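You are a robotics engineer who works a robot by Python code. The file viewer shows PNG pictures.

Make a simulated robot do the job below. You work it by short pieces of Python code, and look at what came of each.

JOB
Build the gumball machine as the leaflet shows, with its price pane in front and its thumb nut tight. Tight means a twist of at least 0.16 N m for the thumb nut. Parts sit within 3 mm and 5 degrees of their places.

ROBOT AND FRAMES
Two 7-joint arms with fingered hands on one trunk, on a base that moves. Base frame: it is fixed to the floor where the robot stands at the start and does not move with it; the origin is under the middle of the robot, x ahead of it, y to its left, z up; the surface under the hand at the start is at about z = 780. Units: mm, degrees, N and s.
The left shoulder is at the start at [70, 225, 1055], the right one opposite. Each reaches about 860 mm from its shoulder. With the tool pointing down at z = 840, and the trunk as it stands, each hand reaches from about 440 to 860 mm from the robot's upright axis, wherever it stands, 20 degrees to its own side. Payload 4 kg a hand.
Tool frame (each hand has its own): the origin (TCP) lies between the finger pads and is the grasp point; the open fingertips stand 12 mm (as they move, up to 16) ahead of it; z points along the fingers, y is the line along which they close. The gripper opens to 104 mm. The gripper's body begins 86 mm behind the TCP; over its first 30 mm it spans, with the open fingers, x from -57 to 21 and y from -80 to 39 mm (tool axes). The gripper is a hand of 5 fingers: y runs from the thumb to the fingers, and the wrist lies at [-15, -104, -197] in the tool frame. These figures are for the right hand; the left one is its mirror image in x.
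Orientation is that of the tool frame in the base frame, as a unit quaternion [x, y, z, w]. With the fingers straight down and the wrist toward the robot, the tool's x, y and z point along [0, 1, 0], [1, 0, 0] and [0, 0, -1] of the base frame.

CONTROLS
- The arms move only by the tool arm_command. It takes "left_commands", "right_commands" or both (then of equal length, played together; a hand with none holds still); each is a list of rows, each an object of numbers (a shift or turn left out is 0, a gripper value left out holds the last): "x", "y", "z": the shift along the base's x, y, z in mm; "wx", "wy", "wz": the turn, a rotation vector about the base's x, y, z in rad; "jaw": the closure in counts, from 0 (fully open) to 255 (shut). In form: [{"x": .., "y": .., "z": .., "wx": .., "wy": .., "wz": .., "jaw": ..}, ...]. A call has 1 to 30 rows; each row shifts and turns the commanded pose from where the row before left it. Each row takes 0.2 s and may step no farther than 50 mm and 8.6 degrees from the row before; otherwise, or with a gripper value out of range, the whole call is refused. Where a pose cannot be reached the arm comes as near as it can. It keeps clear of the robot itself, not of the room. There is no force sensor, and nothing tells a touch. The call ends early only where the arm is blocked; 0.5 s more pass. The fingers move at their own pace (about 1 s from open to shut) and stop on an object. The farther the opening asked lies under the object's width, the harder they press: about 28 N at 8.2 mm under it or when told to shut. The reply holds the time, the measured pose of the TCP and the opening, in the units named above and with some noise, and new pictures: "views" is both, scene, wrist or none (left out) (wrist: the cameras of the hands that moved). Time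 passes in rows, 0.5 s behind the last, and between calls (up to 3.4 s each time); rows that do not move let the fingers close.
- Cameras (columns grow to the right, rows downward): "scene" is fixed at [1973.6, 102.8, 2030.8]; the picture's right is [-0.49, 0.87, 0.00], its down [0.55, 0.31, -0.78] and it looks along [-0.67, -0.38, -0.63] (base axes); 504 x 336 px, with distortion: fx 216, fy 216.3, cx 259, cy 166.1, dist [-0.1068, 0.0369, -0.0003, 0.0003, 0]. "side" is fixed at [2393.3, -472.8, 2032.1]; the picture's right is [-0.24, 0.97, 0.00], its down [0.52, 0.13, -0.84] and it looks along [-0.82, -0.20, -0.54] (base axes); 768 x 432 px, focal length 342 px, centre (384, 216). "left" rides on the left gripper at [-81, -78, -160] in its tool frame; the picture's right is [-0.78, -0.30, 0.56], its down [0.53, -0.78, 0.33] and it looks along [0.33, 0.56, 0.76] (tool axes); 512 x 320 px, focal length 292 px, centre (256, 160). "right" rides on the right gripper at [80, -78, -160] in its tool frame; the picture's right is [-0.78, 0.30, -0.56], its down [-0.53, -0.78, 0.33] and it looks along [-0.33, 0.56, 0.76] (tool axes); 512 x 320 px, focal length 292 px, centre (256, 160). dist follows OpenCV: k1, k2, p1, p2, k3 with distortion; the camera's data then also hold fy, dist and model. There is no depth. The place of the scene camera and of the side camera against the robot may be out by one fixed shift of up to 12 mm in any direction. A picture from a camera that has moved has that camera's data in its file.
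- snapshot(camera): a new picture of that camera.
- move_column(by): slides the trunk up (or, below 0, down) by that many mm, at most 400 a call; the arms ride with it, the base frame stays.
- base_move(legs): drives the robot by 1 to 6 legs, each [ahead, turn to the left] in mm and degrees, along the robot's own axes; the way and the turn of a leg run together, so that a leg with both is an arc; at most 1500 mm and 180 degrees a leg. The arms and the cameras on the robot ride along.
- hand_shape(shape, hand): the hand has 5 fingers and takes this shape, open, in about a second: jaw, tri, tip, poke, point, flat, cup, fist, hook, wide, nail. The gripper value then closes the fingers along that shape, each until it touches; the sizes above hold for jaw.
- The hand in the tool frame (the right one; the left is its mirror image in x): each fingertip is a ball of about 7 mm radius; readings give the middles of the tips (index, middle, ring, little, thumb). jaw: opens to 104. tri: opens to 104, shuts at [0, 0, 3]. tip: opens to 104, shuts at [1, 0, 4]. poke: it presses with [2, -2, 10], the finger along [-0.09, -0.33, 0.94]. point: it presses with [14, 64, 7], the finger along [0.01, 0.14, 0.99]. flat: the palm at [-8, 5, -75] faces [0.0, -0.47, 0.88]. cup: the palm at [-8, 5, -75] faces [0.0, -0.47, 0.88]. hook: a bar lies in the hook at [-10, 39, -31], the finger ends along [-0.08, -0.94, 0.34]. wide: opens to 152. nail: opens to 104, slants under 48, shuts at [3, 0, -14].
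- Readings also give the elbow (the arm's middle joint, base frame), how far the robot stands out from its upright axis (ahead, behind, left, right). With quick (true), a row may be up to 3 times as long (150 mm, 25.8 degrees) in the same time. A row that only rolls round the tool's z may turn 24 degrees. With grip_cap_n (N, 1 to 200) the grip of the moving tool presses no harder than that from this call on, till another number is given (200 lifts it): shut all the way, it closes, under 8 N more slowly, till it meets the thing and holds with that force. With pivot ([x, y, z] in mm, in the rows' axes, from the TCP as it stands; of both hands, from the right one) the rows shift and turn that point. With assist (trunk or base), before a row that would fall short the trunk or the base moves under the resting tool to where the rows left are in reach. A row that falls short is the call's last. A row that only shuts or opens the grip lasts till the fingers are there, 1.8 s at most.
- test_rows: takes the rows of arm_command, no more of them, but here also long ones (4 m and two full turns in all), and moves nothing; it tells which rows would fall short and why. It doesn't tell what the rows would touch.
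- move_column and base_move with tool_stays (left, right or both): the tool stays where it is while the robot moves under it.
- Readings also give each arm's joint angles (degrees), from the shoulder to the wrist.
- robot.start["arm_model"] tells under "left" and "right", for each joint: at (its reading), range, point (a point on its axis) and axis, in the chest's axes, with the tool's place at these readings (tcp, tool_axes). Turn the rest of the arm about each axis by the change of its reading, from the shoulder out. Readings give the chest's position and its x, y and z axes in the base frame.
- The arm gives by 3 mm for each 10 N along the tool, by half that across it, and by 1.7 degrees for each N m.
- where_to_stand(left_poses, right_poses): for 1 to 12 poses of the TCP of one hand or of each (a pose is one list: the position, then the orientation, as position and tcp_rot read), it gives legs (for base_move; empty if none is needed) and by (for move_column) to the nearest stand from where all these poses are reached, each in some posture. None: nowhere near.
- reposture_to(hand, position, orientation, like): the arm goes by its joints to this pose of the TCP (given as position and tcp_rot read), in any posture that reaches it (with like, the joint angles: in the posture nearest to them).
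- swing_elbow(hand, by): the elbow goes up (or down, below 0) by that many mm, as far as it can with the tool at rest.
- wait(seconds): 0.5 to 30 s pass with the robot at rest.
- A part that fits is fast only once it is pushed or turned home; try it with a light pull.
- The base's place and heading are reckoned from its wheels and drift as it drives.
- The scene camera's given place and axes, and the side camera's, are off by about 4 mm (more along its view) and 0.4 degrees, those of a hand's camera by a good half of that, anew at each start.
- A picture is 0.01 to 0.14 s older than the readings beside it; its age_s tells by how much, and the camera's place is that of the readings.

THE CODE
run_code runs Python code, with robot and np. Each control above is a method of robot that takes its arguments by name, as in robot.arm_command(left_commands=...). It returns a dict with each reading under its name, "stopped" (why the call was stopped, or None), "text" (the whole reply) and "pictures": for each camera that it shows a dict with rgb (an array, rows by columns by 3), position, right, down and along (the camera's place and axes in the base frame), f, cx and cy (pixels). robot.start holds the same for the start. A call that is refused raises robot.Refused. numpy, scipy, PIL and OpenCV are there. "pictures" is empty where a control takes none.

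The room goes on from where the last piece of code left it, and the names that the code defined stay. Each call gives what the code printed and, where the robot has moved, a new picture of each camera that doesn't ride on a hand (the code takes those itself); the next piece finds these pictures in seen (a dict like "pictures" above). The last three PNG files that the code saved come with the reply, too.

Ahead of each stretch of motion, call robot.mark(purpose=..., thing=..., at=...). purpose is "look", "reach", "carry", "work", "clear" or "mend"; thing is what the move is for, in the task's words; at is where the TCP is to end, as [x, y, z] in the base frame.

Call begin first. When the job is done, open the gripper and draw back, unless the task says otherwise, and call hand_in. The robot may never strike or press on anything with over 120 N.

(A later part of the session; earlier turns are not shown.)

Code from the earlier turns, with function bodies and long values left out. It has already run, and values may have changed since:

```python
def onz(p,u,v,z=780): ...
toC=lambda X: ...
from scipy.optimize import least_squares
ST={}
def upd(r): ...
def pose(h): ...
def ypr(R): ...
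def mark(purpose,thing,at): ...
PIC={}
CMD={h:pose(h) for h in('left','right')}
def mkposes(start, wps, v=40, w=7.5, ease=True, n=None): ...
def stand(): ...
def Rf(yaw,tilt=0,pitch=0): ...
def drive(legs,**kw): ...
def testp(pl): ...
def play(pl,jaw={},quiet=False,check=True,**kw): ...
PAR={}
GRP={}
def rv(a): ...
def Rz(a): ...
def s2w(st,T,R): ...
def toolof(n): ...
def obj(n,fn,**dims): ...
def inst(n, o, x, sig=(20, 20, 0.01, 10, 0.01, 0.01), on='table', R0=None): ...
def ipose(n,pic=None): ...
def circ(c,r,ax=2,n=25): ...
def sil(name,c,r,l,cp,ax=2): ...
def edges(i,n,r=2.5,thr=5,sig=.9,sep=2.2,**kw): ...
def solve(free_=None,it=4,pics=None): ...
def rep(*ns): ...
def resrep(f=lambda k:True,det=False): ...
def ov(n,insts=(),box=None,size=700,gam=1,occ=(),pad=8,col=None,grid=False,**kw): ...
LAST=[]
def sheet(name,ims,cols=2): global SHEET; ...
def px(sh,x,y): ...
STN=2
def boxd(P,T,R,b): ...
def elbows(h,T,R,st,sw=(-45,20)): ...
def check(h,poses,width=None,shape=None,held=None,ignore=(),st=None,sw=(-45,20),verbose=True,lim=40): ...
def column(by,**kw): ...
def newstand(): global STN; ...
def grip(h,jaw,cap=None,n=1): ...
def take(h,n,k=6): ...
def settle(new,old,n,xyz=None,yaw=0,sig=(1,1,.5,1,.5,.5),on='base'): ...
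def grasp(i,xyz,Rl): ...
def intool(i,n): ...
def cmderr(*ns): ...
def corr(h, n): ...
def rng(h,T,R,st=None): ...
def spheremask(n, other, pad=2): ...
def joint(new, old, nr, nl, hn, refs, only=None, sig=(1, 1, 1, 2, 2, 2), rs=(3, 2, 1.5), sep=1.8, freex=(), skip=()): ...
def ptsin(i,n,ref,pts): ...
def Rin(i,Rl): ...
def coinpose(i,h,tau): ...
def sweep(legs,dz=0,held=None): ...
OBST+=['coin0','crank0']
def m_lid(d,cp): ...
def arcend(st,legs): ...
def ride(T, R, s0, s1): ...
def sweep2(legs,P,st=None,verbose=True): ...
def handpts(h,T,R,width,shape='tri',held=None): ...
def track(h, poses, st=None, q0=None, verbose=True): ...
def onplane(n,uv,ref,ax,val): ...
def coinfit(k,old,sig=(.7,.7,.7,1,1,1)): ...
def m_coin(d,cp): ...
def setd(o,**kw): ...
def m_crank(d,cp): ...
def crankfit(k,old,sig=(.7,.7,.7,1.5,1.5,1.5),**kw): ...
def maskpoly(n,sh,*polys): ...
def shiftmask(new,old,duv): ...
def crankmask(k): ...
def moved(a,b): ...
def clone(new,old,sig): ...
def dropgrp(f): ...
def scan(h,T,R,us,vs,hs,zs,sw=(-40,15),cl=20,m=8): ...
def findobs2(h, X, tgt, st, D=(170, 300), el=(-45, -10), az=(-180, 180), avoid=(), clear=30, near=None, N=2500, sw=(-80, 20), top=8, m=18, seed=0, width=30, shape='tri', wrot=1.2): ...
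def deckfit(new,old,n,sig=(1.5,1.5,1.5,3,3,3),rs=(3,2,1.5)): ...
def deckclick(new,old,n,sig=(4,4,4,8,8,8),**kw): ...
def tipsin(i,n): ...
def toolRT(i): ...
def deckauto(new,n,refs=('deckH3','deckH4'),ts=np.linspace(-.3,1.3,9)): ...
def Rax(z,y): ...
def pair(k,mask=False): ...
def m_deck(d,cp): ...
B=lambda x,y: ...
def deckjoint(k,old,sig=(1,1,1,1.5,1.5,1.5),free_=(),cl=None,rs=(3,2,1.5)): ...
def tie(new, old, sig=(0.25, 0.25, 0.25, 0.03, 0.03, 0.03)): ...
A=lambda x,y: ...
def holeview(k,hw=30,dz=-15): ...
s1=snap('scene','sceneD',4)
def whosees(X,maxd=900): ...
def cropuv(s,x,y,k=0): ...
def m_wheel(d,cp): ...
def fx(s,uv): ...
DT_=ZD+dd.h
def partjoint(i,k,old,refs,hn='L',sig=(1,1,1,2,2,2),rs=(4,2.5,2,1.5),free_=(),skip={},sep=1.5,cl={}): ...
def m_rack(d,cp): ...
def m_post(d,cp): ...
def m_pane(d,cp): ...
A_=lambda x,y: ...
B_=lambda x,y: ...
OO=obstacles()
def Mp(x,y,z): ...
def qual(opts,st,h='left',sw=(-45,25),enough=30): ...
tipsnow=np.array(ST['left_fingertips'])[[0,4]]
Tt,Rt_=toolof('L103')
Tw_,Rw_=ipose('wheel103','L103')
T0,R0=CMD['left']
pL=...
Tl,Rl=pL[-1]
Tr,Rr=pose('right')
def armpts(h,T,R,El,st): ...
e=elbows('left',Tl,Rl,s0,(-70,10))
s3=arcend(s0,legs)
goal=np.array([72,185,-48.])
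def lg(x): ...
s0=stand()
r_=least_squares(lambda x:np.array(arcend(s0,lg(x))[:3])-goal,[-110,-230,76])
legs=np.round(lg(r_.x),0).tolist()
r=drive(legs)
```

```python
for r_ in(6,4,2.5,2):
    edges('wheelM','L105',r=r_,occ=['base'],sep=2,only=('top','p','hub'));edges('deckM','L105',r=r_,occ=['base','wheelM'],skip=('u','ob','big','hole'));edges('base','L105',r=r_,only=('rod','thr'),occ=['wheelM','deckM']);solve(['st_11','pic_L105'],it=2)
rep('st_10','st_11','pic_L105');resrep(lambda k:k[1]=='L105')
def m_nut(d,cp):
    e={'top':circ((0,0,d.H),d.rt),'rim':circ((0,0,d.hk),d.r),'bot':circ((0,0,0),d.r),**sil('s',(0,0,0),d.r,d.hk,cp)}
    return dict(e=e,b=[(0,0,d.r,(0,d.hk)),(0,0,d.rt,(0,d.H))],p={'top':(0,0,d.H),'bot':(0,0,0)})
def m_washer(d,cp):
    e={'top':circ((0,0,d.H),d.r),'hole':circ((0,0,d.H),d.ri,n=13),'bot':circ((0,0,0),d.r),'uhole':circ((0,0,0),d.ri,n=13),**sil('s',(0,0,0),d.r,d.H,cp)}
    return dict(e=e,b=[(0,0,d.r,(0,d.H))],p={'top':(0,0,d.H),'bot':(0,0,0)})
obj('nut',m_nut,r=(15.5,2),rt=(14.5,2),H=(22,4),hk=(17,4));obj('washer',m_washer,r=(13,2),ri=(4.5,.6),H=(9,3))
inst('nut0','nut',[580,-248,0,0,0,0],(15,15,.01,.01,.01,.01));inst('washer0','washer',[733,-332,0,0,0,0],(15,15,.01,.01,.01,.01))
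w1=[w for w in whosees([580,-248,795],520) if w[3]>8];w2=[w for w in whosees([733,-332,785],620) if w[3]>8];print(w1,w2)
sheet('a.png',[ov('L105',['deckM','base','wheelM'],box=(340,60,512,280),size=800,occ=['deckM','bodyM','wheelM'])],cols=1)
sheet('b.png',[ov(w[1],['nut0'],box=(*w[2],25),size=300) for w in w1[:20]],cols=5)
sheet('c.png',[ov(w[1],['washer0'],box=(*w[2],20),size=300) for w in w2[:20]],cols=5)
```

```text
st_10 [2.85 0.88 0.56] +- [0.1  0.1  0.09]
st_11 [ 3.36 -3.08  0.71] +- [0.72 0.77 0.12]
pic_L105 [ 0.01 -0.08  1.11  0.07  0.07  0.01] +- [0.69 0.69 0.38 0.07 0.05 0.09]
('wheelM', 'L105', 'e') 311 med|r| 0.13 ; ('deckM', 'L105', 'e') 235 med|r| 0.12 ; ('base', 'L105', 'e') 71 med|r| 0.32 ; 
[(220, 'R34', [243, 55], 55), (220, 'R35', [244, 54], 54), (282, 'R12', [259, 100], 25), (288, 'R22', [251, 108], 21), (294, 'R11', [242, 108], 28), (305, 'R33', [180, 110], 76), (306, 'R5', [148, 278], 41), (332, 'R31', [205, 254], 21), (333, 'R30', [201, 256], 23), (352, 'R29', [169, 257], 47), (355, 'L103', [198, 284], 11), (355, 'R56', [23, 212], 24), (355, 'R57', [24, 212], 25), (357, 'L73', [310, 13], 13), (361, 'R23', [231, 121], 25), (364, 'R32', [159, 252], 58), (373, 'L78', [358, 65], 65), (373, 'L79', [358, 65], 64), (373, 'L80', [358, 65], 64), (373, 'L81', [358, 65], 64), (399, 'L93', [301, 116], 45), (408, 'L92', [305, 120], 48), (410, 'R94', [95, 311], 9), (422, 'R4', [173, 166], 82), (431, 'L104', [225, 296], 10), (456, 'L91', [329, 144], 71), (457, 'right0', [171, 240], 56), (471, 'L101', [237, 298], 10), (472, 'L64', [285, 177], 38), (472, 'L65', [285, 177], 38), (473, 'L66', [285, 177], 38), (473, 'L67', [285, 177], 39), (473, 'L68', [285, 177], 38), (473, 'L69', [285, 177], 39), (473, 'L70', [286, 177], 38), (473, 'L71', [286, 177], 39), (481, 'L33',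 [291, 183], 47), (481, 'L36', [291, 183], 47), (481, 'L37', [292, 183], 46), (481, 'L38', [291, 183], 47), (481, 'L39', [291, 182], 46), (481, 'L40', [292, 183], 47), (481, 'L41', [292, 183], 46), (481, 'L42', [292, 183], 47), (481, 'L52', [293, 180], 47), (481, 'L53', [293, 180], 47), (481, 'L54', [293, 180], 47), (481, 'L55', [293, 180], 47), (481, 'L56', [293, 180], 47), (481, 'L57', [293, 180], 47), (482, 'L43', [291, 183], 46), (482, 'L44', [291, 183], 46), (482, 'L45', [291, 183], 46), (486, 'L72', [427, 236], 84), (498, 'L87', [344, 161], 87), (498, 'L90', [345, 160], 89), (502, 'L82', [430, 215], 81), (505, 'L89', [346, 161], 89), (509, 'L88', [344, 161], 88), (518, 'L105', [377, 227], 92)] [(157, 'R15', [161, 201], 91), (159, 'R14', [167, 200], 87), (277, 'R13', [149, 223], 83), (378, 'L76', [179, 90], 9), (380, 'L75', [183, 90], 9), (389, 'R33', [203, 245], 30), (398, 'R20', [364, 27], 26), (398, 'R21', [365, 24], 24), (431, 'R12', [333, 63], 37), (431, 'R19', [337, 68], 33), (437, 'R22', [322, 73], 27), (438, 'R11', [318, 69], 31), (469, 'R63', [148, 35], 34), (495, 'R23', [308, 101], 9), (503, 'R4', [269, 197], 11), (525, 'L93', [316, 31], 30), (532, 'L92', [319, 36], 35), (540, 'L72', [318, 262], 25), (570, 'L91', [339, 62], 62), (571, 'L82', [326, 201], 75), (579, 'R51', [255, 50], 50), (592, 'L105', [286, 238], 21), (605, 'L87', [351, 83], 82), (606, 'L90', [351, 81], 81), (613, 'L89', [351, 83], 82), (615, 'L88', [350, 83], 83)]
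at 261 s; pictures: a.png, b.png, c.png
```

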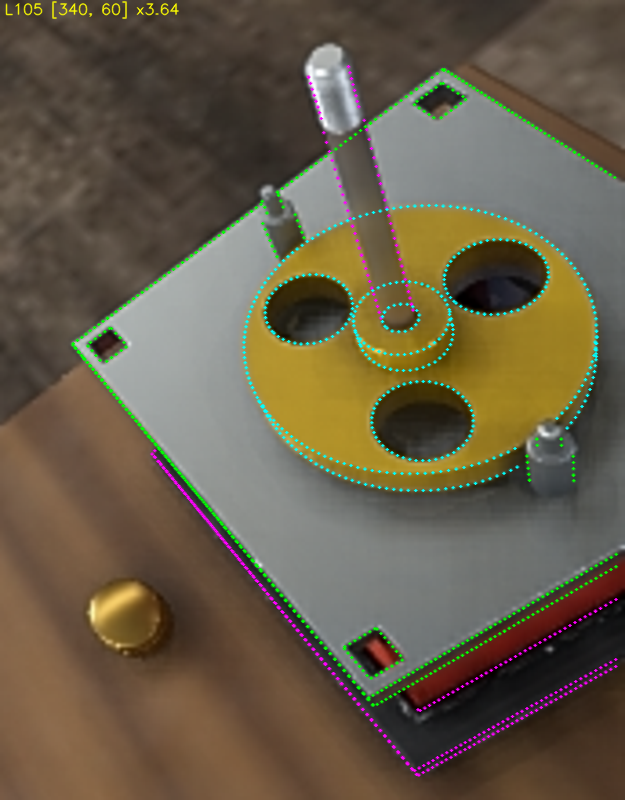

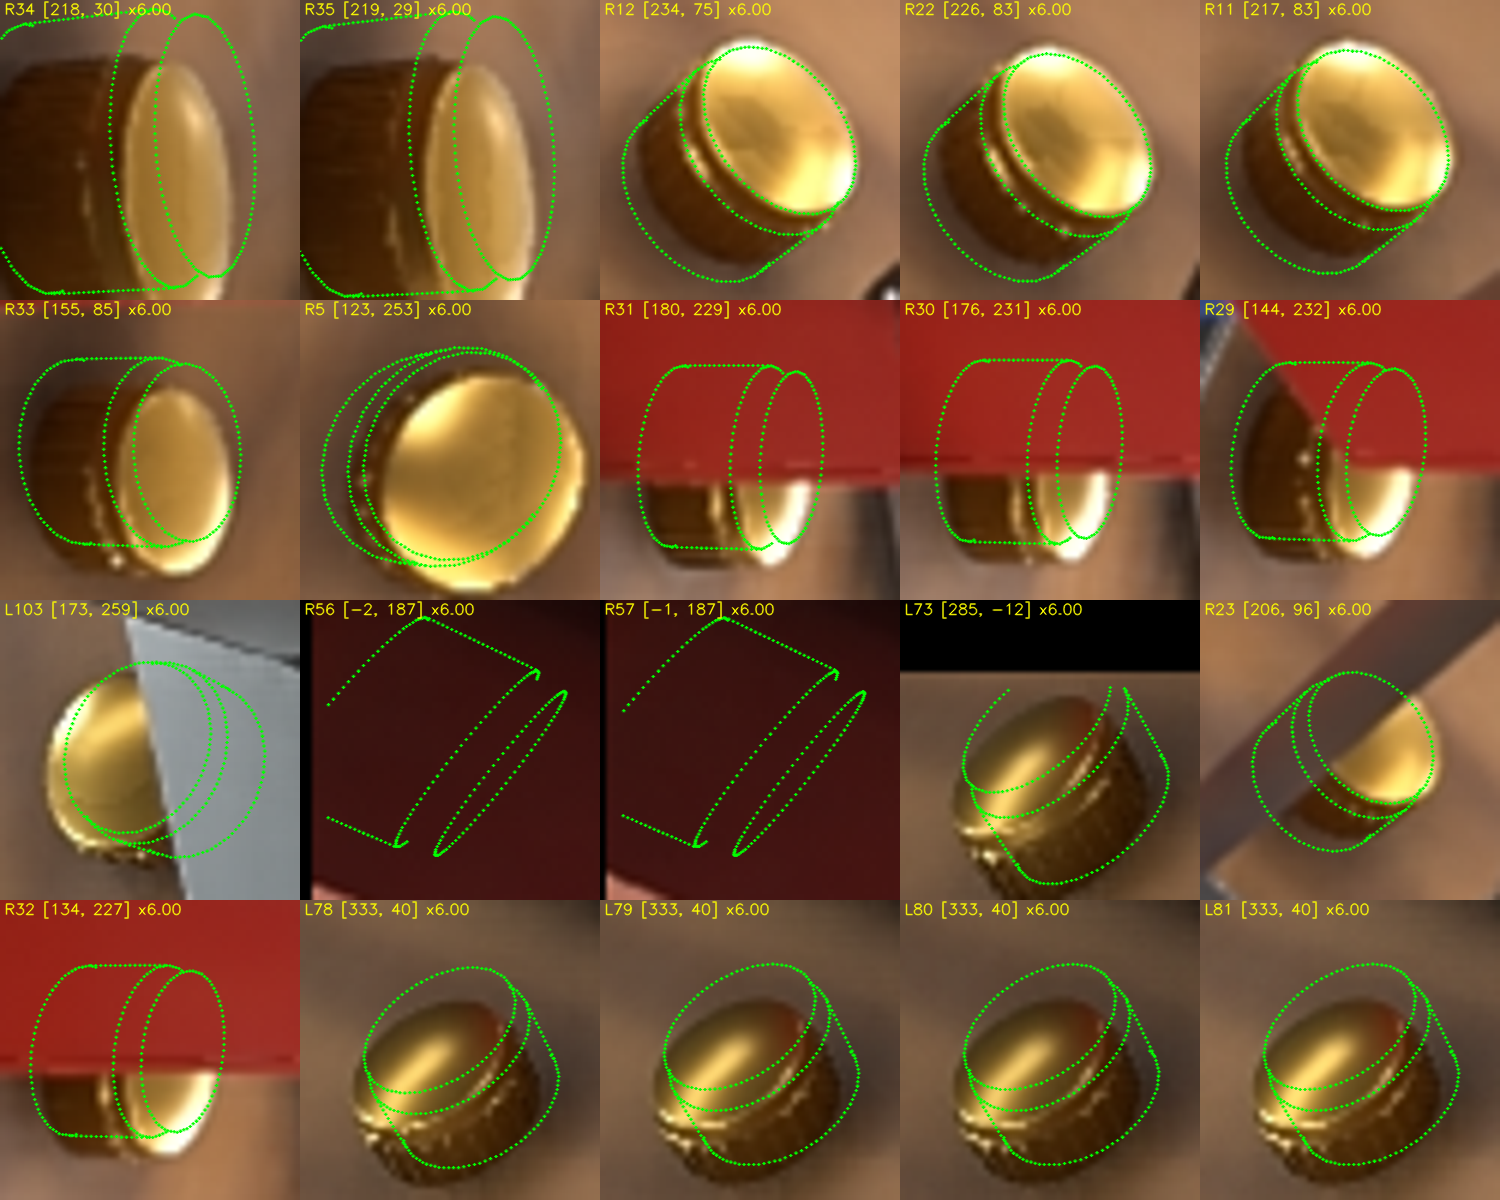

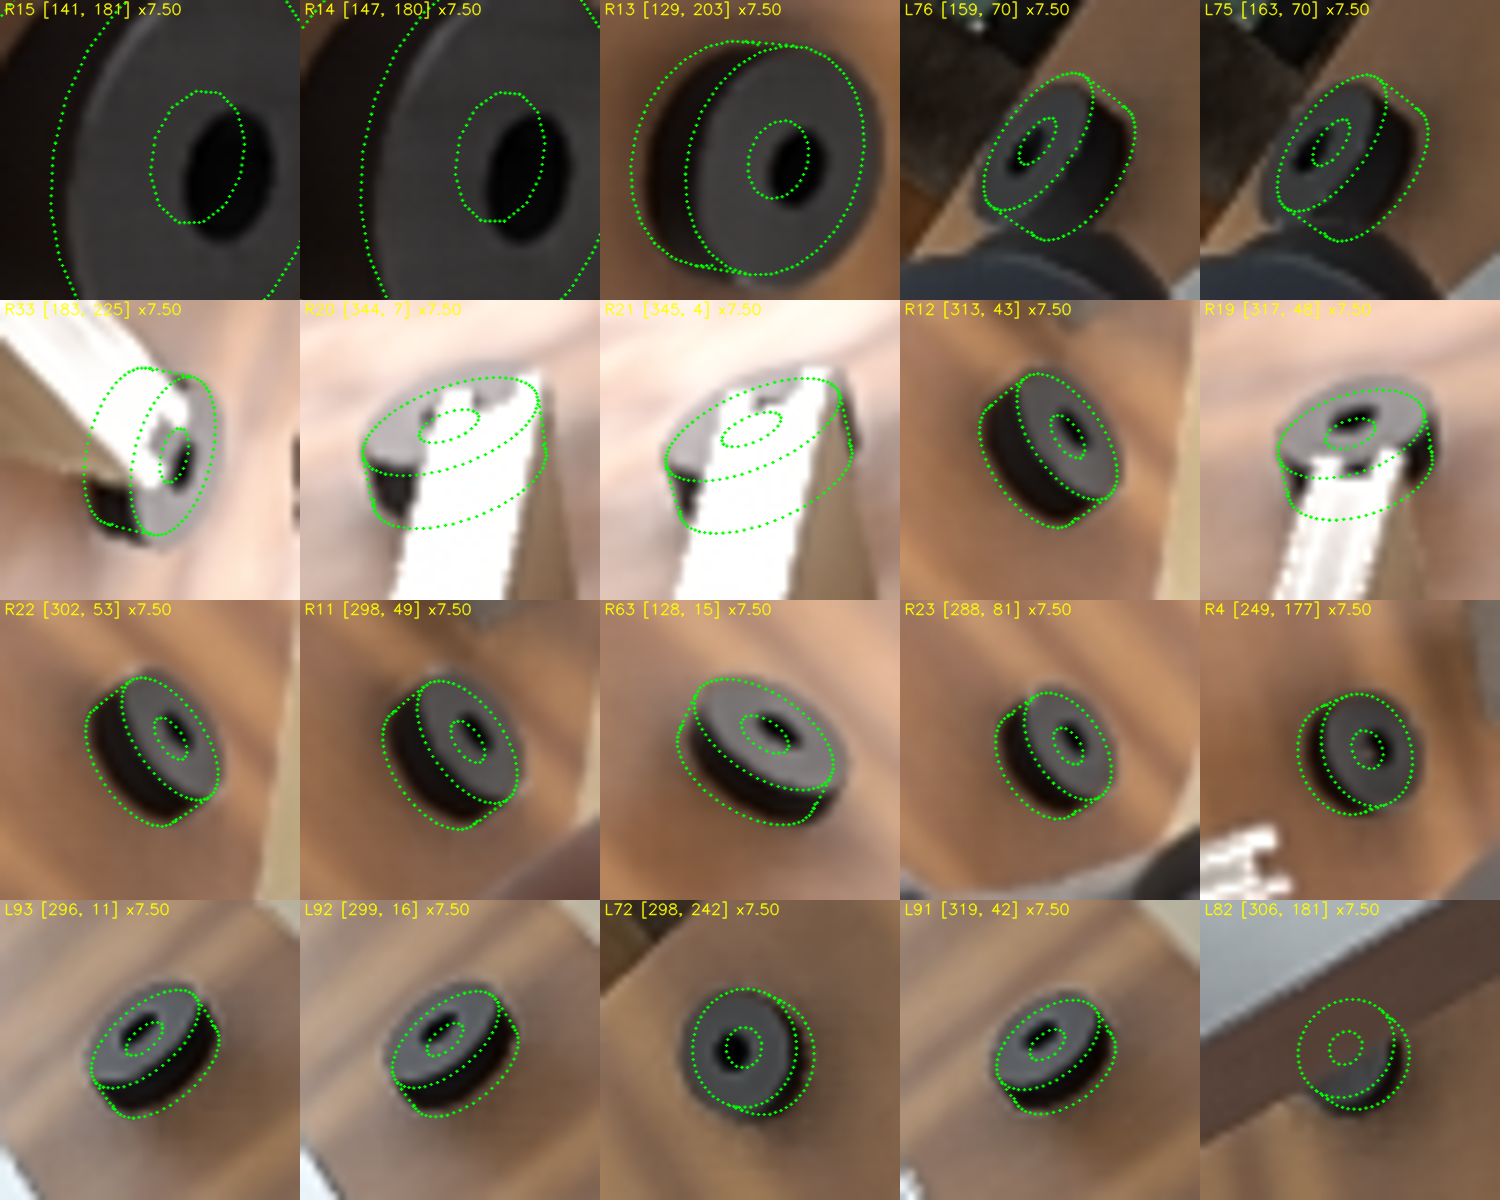

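```python
PAR['p_nut0']['x'][:2]=[583.5,-245];setd('nut',H=19.5,hk=15,r=15,rt=14.7);PAR['p_washer0']['x'][:2]=[735.5,-332]
NP=['R34','R12','R22','R11','R33','R5','L78','L105','L93'];WP=['R15','R14','R13','R12','R63','L93','L72','L105']
for r_ in(4,3,2,1.5):
    for n in NP: edges('nut0',n,r=r_,sep=1.2,only=('top','s','bot'))
    for n in WP: edges('washer0',n,r=r_,sep=1.2,skip=('u',))
    solve(['p_nut0','d_nut','p_washer0','d_washer'],it=2)
rep('p_nut0','d_nut','p_washer0','d_washer')
sheet('b.png',[ov(n,['nut0'],size=380,gam=.7) for n in NP[:4]]+[ov(n,['washer0'],size=380,gam=.6) for n in WP[:4]],cols=4)
for i in('nut0','washer0'):
    if i not in OBST: OBST.append(i)
RlB=Rf(0,0,0);GpB=np.array([0,34,3.5])
Tg,Rg=grasp('bar0',GpB,RlB);print(Tg,ypr(Rg),rng('left',Tg,Rg))
p=mkposes(CMD['left'],[(np.array([650,-60,1030.]),Rf(-95,0,2)),(Tg+[0,0,60],Rg)],v=45)
check('left',p+[(Tg,Rg)],width=45,shape='tri',lim=70);print(testp({'left':p+[(Tg,Rg)]}))
for q in p[::2]+[(Tg,Rg)]:
    e=elbows('left',*s2w(STN,*q),stand(),(-130,60));print(q[0].round(),[(int(a),int(min((boxd(W_+(El-W_)*np.linspace(0,1,14)[:,None],*b)-50).min() for b in OO['leaf']))) for W_ in[e[1]] for a,El in sorted(zip(e[4],e[2]),key=lambda x:x[0])][::2])
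e=elbows('left',*CMD['left'],stand(),(-130,60));print('now swing',e[4][np.linalg.norm(e[2]-toC(ST['left_elbow']),axis=1).argmin()])
```

```text
p_nut0 [ 585.46 -249.37    0.      0.      0.      0.  ] +- [0.09 0.07 0.01 0.01 0.01 0.01]
d_nut r=16.17(0.08) rt=15.37(0.07) H=17.14(0.08) hk=14.98(4.00)
p_washer0 [ 736.03 -332.53    0.      0.      0.      0.  ] +- [0.09 0.04 0.01 0.01 0.01 0.01]
d_washer r=13.94(0.05) ri=4.33(0.09) H=8.85(0.10)
[666.26  -0.08 792.03] [-94.09   0.87  -0.04] sw -128..59 best 25 at -68 q=[29, 17, 0, 27, 64, -50, -92]
check 10 {'arm-leaf': (45, 9, ''), 'hand-table': (1, 9, 19), 'hand-bar0': (10, 9, 19), 'hand-lid0': (36, 9, 12)}
True
[ 607. -165. 1120.] [(-124, 141), (-109, 113), (-94, 90), (-79, 82), (-64, 96), (-49, 128), (-34, 172), (-19, 221), (-4, 258), (10, 269), (25, 272), (40, 272)]
[ 637.  -96. 1072.] [(-127, 114), (-112, 92), (-97, 73), (-82, 62), (-67, 68), (-52, 95), (-37, 137), (-22, 186), (-7, 229), (7, 233), (22, 233), (37, 233)]
[ 655.  -44. 1002.] [(-122, 74), (-107, 59), (-92, 50), (-77, 49), (-62, 57), (-47, 82), (-32, 121), (-17, 166), (-2, 191), (12, 192), (27, 192), (34, 192)]
[664. -12. 918.] [(-125, 41), (-110, 31), (-95, 26), (-80, 28), (-65, 38), (-50, 56), (-35, 83), (-20, 114), (-5, 139), (9, 153), (24, 159)]
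[666.  -0. 852.] [(-123, 18), (-108, 13), (-93, 11), (-78, 16), (-63, 27), (-48, 43), (-33, 63), (-18, 85), (-3, 104), (11, 119), (26, 128), (56, 136)]
[666.  -0. 792.] [(-128, 24), (-113, 21), (-98, 21), (-83, 23), (-68, 28), (-53, 35), (-38, 44), (-23, 53), (-8, 63), (6, 72), (21, 79), (59, 89)]
now swing -20.92033058661542
at 261 s; pictures: scene, side, b.png
```

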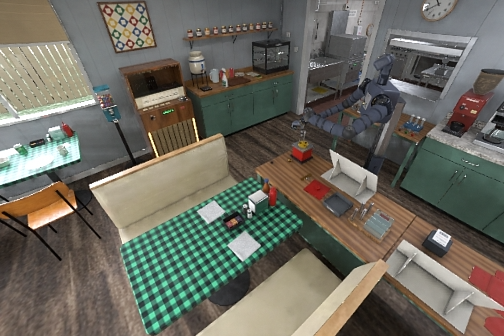

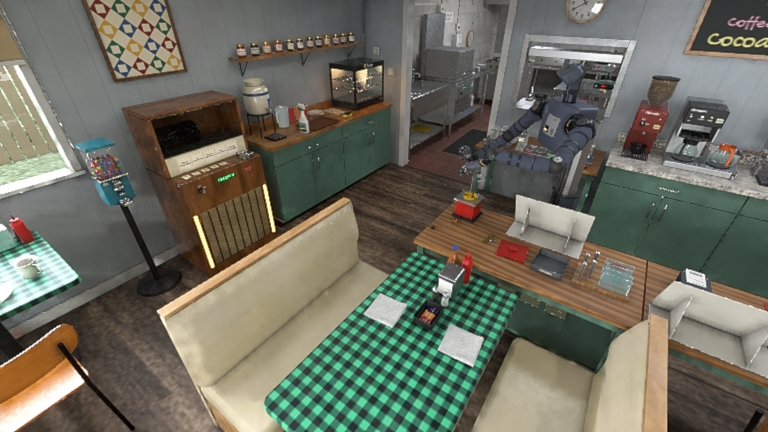

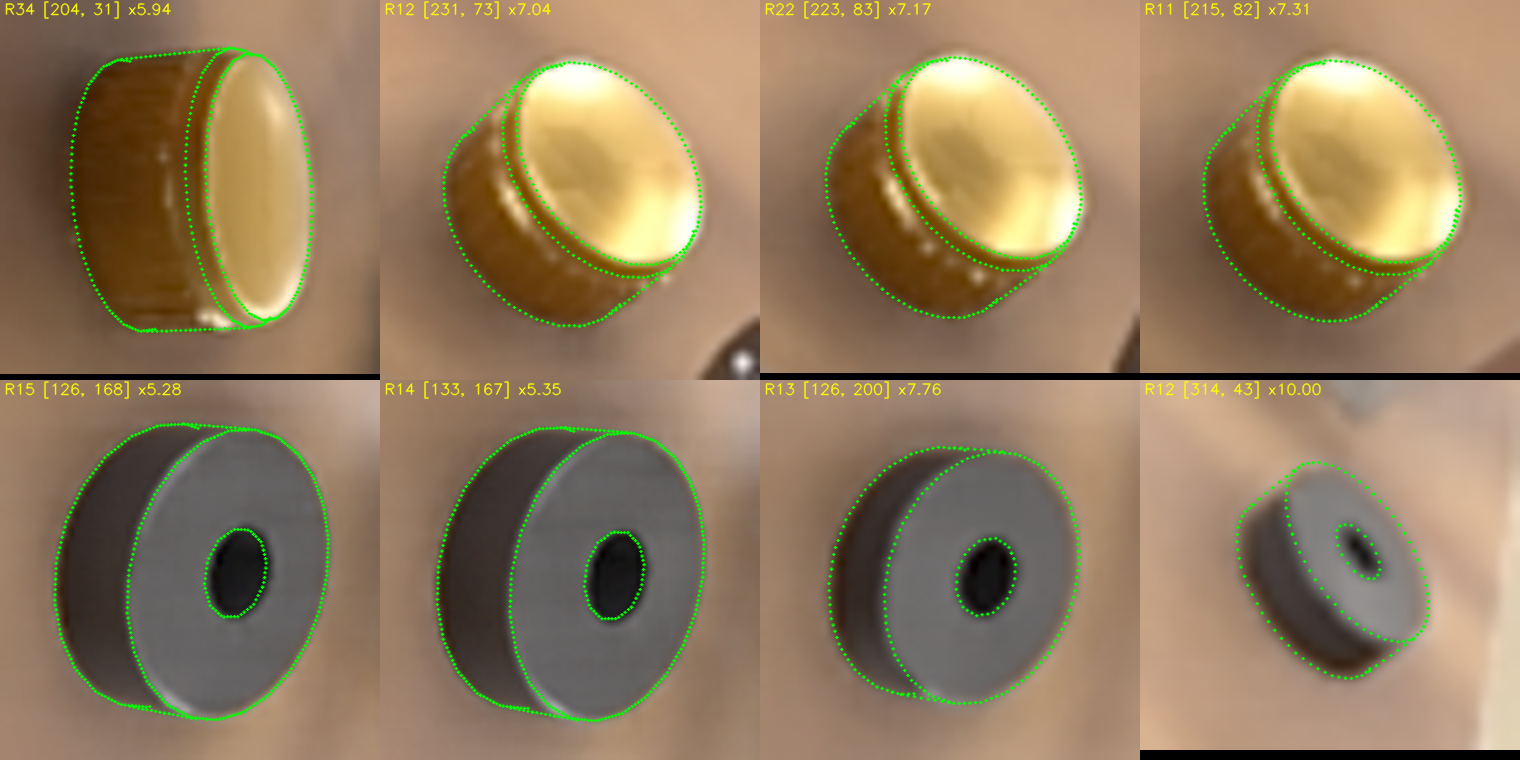

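```python
p=mkposes(CMD['left'],[(np.array([650,-60,1030.]),Rf(-95,0,2)),(Tg+[2,-1,50],Rg)],v=45)
play({'left':p},{'left':148})
take('left','L106')
for r_ in(5,3,2): edges('bar0','L106',r=r_,sep=1.5);solve(['pic_L106','st_11'],it=2)
rep('pic_L106','st_11','p_bar0','d_bar');resrep(lambda k:k[1]=='L106',det=True);cmderr('L106');print(ST['left_fingertips'])
sheet('b.png',[ov('L106',['bar0'],size=800,pad=20),ov('L106',[],box=LAST[-1][0],size=800)],cols=2)
```

```text
EXTRA {"left joints allow a turn about the tool's z of": [30.0, -10.0]}
left at [667.8  -0.6 842.5] ypr [-94.2   1.2  -0.2] err [-0.4  0.5  0.5] [-0.3  0.2 -0.1] w 44.3 q [33, 39, -56, 49, 105, -35, -72] elb [ 528  306 1211] {'cam': 311, 'wrist': 302, 'fore': 348, 'leaf': 98} n 10 t 263.3
pic_L106 [ 1.19 -0.82  2.26 -0.03 -0.01 -0.02] +- [0.28 0.25 0.5  0.09 0.09 0.07]
st_11 [ 3.41 -3.05  0.57] +- [0.06 0.06 0.05]
p_bar0 [632.97   1.45   8.43 -93.38  -0.04  -0.87] +- [0.41 0.43 0.27 0.22 0.29 1.  ]
d_bar w=12.36(0.18) l=59.12(0.19) t=4.00(2.00) r=4.00(0.19) r2=2.65(0.15) py=51.88(0.21)
('bar0', 'L106', 'e') {'otF': (0.04, 90), 'otB': (1.11, 94), 'otL': (-0.51, 8), 'obF': (-1.65, 99), 'hole': (-0.78, 20), 'hL': (-0.25, 12), 'hR': (-0.48, 13)}

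L106 seen-cmd [ 1.35 -0.68  2.65] [-0.32  0.17 -0.19] reads [-0.4  0.5  0.5] [ 0.7 -0.2  0.3]
[[-9.3, 29.4, 3.8], [9.1, 29.4, 3.7], [25.7, -7.1, -54.8], [37.2, -7.9, -61.8], [-0.8, -29.9, 2.8]]
at 263 s; pictures: scene, side, b.png
```

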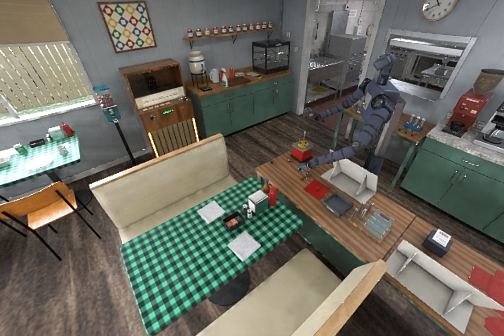

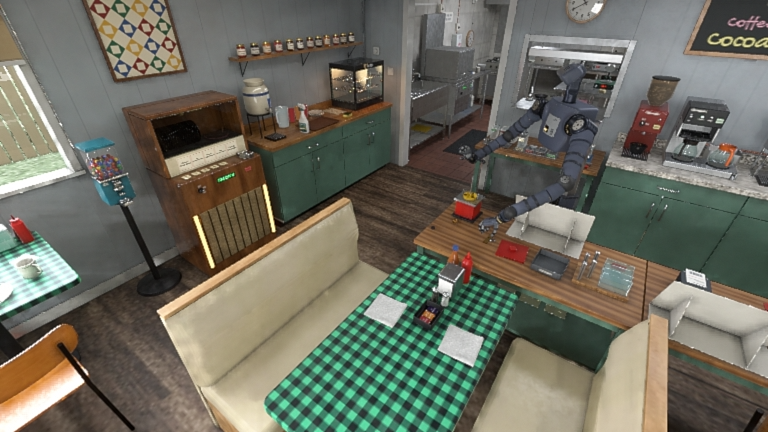

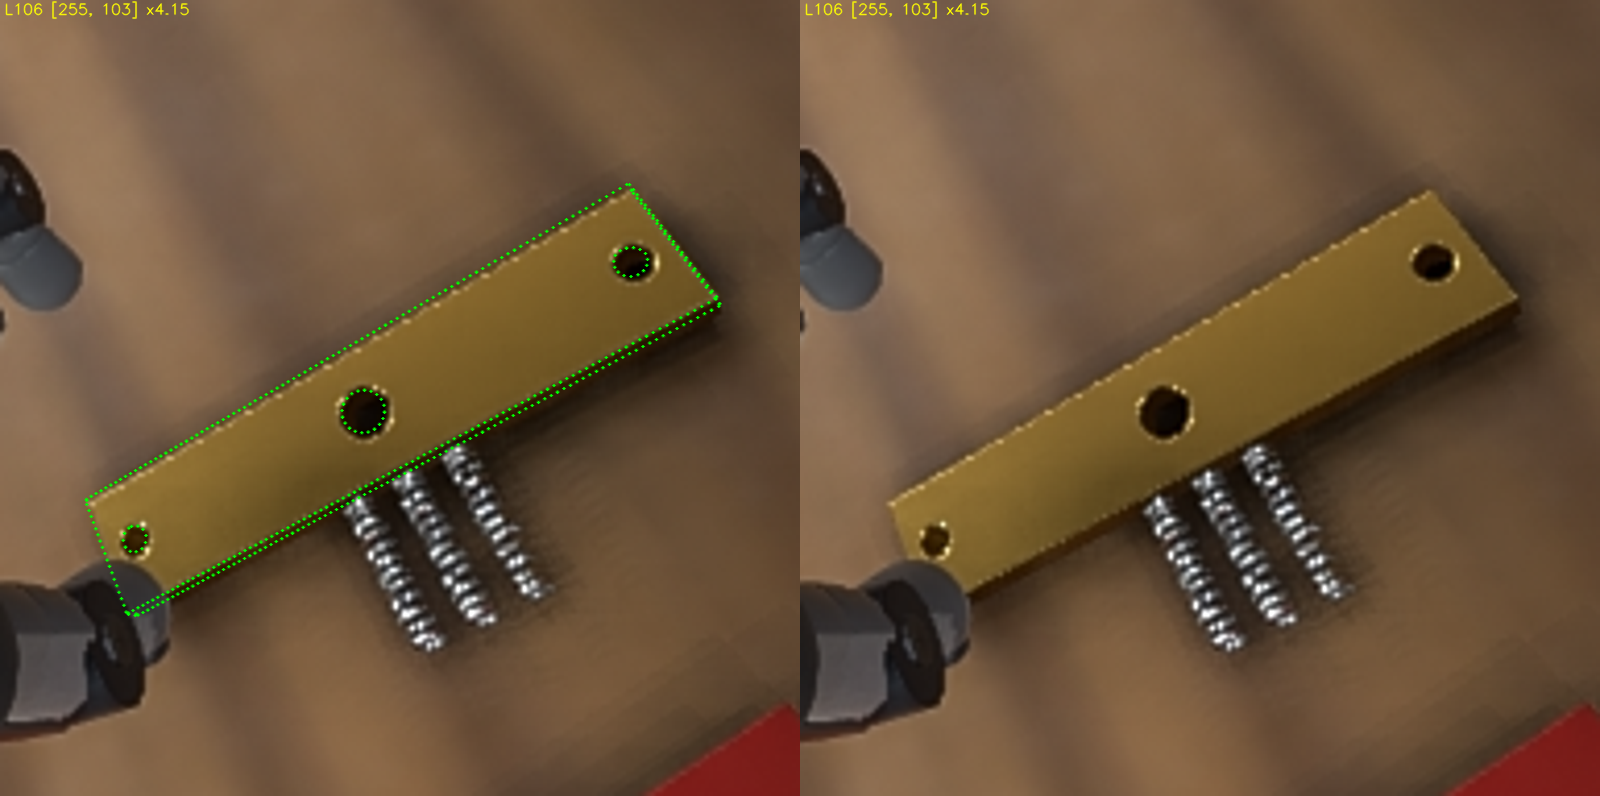

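```python
setd('bar',t=(8,.5),w=12,r=(4.4,.4),r2=(2.9,.3))
PAR['pic_L106']['x'][:]=0
print([k for k in GRP if k[0]=='bar0'])
for r_ in(3,2,1.5,1.5):
    for n in('L106','R8','R46'): edges('bar0',n,r=r_,sep=1.5)
    solve(['pic_L106','st_11','p_bar0','d_bar'],it=2)
rep('pic_L106','st_11','p_bar0','d_bar');resrep(lambda k:k[0]=='bar0' and k[1] in('L106','R8','R46'),det=True);cmderr('L106')
print([onplane('L106',px('b',*q),'bar0',2,-4) for q in[(352,505),(402,478),(452,450),(432,645),(485,620),(538,595)]])
sheet('b.png',[ov('L106',['bar0'],size=800,pad=20,gam=.7),ov('R8',['bar0'],size=800,pad=20,gam=.7)],cols=2)
```

```text
[('bar0', 'right0', 'c'), ('bar0', 'L3', 'c'), ('bar0', 'R4', 'c'), ('bar0', 'R5', 'c'), ('bar0', 'R6', 'c'), ('bar0', 'right0', 'e'), ('bar0', 'L1', 'e'), ('bar0', 'L2', 'e'), ('bar0', 'L3', 'e'), ('bar0', 'R4', 'e'), ('bar0', 'R5', 'e'), ('bar0', 'R6', 'e'), ('bar0', 'L7', 'e'), ('bar0', 'R8', 'e'), ('bar0', 'R9', 'e'), ('bar0', 'R46', 'c'), ('bar0', 'R46', 'e'), ('bar0', 'R47', 'e'), ('bar0', 'L106', 'e')]
pic_L106 [ 1.22 -1.02  1.64 -0.01 -0.03 -0.  ] +- [0.26 0.28 0.47 0.09 0.09 0.08]
st_11 [ 3.41 -3.05  0.57] +- [0.06 0.06 0.05]
p_bar0 [633.06   1.54   8.25 -93.2   -0.36  -0.29] +- [0.09 0.09 0.14 0.08 0.13 0.38]
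d_bar w=12.25(0.05) l=59.08(0.13) t=7.65(0.21) r=4.23(0.12) r2=2.86(0.08) py=51.98(0.11)
('bar0', 'R8', 'e') {'otF': (0.01, 72), 'otB': (-0.08, 76), 'otR': (-0.27, 10), 'otL': (0.13, 11), 'obB': (-0.06, 70), 'hole': (0.07, 15), 'hL': (0.23, 10), 'hR': (0.04, 10)}
('bar0', 'R46', 'c') 4 med|r| 0.14 [-0.5  0.  -0.1  0.2]; ('bar0', 'R46', 'e') {'otF': (-0.03, 59), 'hole': (0.03, 17), 'hL': (0.39, 10)}
('bar0', 'L106', 'e') {'otF': (0.1, 98), 'otB': (0.36, 55), 'otR': (0.01, 20), 'otL': (-0.53, 7), 'obF': (-0.03, 51), 'hole': (-0.36, 15), 'hL': (-0.1, 13), 'hR': (-0.09, 10)}

L106 seen-cmd [ 1.37 -0.88  2.03] [-0.31  0.15 -0.17] reads [-0.4  0.5  0.5] [ 0.7 -0.2  0.3]
[array([-12.88,  10.55,  -4.  ]), array([-12.85,   0.16,  -4.  ]), array([-12.67,  -9.99,  -4.  ]), array([-40.13,   9.11,  -4.  ]), array([-40.18,  -0.8 ,  -4.  ]), array([-40.23, -10.38,  -4.  ])]
at 263 s; pictures: b.png
```

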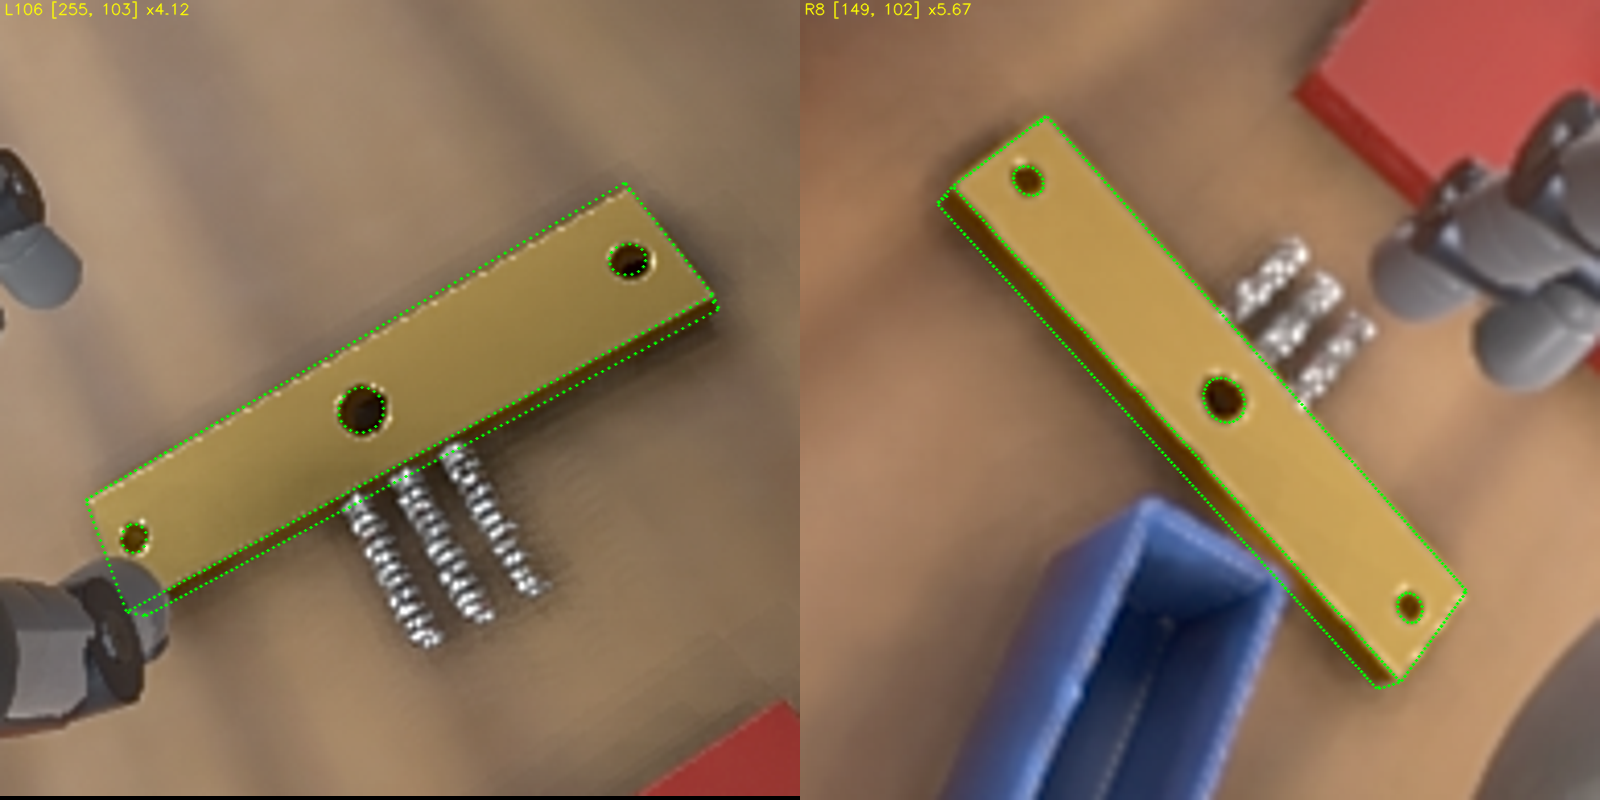

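```python
RlB=Rf(0,0,2.2);GpB=np.array([0,34.5,1.4])
Tg,Rg=grasp('bar0',GpB,RlB);cr=corr('left','L106');print(Tg,cr)
p=mkposes(CMD['left'],[(Tg+cr+[0,0,12],Rg),(Tg+cr,Rg)],v=16)
play({'left':p},{'left':165})
take('left','L107')
for r_ in(3,2,1.5): edges('bar0','L107',r=r_,sep=1.5);solve(['pic_L107'],it=2)
rep('pic_L107');resrep(lambda k:k[1]=='L107',det=True);cmderr('L107');print(ST['left_fingertips'],intool('bar0','L107'))
def tips3(i,n):
    Tt,Rt_=toolof(n);Tw_,Rw_=ipose(i,n);print('tips in part',((np.array(PIC[n]['tips'])[[0,1,4]]@Rt_.T+Tt-Tw_)@Rw_).round(1).tolist())
tips3('bar0','L107')
sheet('b.png',[ov('L107',['bar0'],size=800,pad=20),ov('L107',[],box=LAST[-1][0],size=800)],cols=2)
```

```text
[666.25   0.55 789.56] [-1.37  0.88 -2.03]
EXTRA {"left joints allow a turn about the tool's z of": [0.0, -20.0]}
left at [664.3   3.8 795.3] ypr [-93.3   2.4  -0.6] err [-0.5  2.4  7.8] [0.1 0.3 0.4] w 36.4 q [33, 27, -47, 27, 112, -40, -93] elb [ 499  255 1189] {'cam': 316, 'wrist': 305, 'fore': 353, 'leaf': 62} n 5 t 264.8
pic_L107 [ 1.09 -1.33  0.89 -0.07  0.07  0.08] +- [0.09 0.18 0.34 0.09 0.08 0.06]
('bar0', 'L107', 'e') {'otF': (-0.29, 116), 'otB': (0.71, 109), 'otR': (-0.19, 21), 'obF': (0.24, 63), 'hole': (-0.89, 25), 'hL': (-0.05, 15), 'hR': (-0.59, 17)}

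L107 seen-cmd [1.88 1.21 7.92] [0.07 0.28 0.46] reads [-0.5  2.4  7.8] [2.1 2.7 6.3]
[[-8.6, 24.9, 2.8], [8.6, 25.4, 4.1], [25.1, -6.9, -55.3], [37.2, -7.9, -61.8], [-0.2, -27.3, 3.2]] (array([-2.09, 34.83,  7.3 ]), array([ 0.48,  2.15, -0.28]))
tips in part [[23.0, 26.4, 5.5], [23.4, 43.6, 4.1], [-29.2, 34.4, 3.1]]
at 265 s; pictures: scene, side, b.png
```

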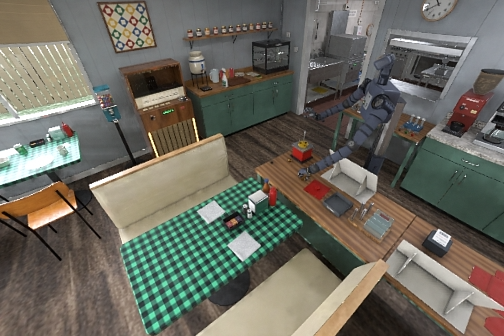

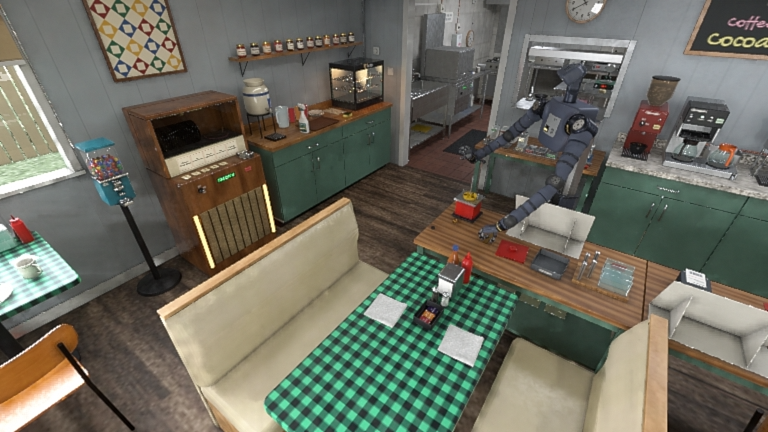

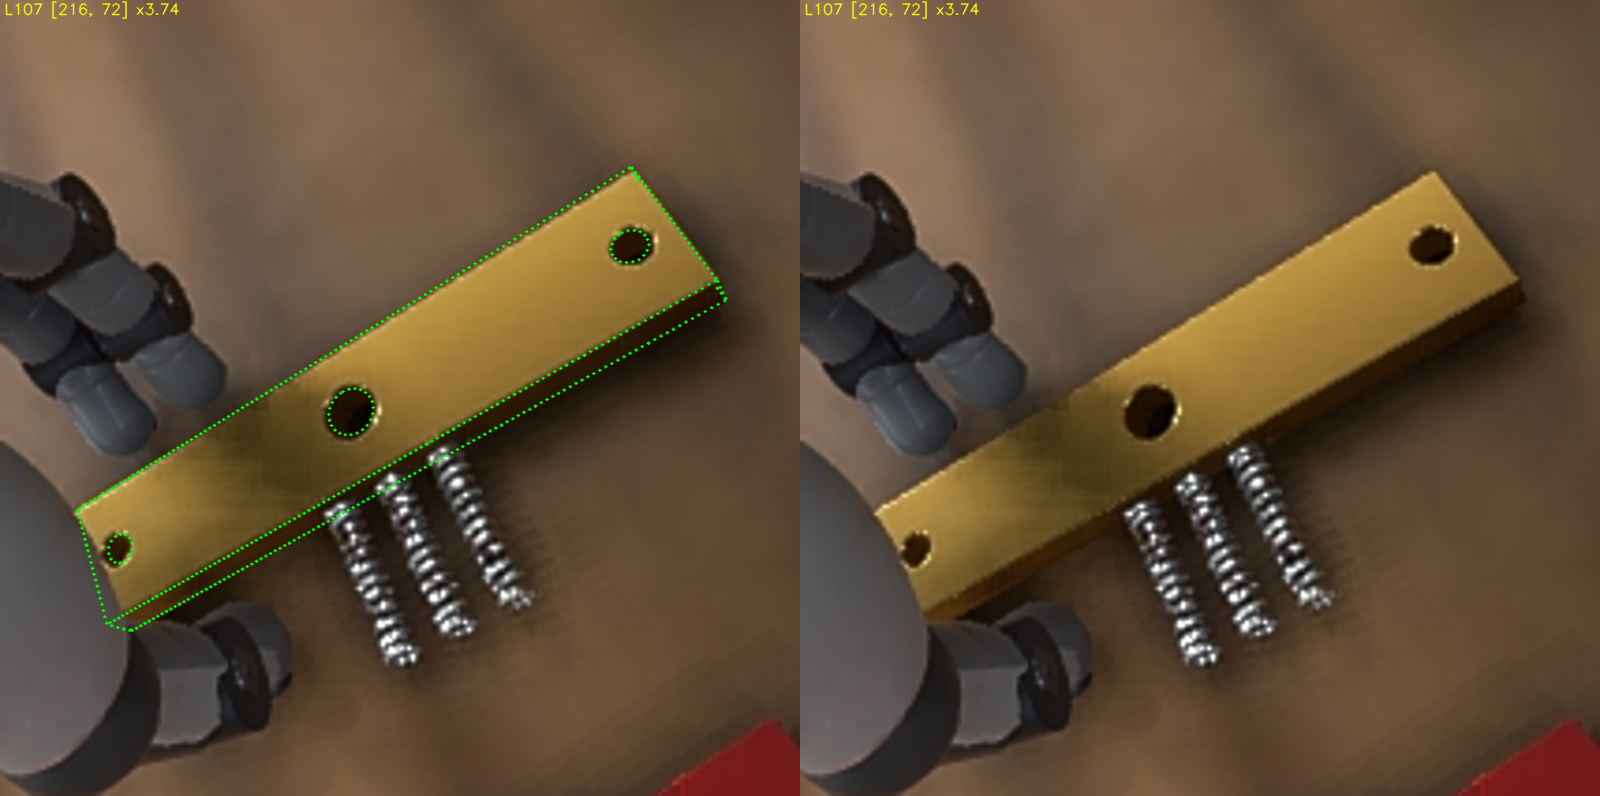

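```python
print(stand(),pose('left')[0]-CMD['left'][0])
T0,R0=CMD['left'];Rbar=ipose('bar0')[1]
d=Rbar@[2.6,0,0]+[0,0,-5.3];R1=R0@rv([0,0,0]);R1=rv(R0[:,0]*0)@R0
play({'left':[(T0+d*.55,R1),(T0+d,R1)]})
take('left','L108')
for r_ in(3,2,1.5): edges('bar0','L108',r=r_,sep=1.5);solve(['pic_L108'],it=2)
rep('pic_L108');cmderr('L108');print(ST['left_fingertips'],intool('bar0','L108'));tips3('bar0','L108')
sheet('b.png',[ov('L107',[],box=(215,130,345,280),size=800,gam=.7),ov('L108',[],box=(215,130,345,280),size=800,gam=.7)],cols=2)
```

```text
(np.float64(62.5513983449051), np.float64(195.68089473706166), -48.3, np.float64(1429.6)) [-0.54  2.41  7.77]
EXTRA {"left joints allow a turn about the tool's z of": [0.0, -20.0]}
left at [667.8   0.4 792.3] ypr [-93.3   1.7  -0.4] err [ 3.   1.5 10.1] [0.7 0.  0.5] w 39.8 q [35, 25, -47, 22, 112, -41, -95] elb [ 500  237 1189] {'cam': 312, 'wrist': 303, 'fore': 349, 'leaf': 63} n 2 t 265.7
pic_L108 [ 0.71 -1.1   1.46 -0.05  0.05  0.08] +- [0.09 0.17 0.33 0.09 0.08 0.06]
L108 seen-cmd [ 3.69 -0.12 11.42] [0.75 0.04 0.48] reads [ 3.   1.5 10.1] [2.9 0.4 9.9]
[[-8.6, 24.9, 2.8], [8.6, 25.4, 4.1], [25.1, -6.9, -55.3], [37.2, -7.9, -61.8], [-2.4, -29.4, 3.9]] (array([ 1.71, 36.76,  5.51]), array([ 0.49,  1.46, -0.09]))
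tips in part [[26.7, 28.4, 3.4], [27.1, 45.6, 2.0], [-27.6, 34.1, 0.9]]
at 266 s; pictures: scene, side, b.png
```

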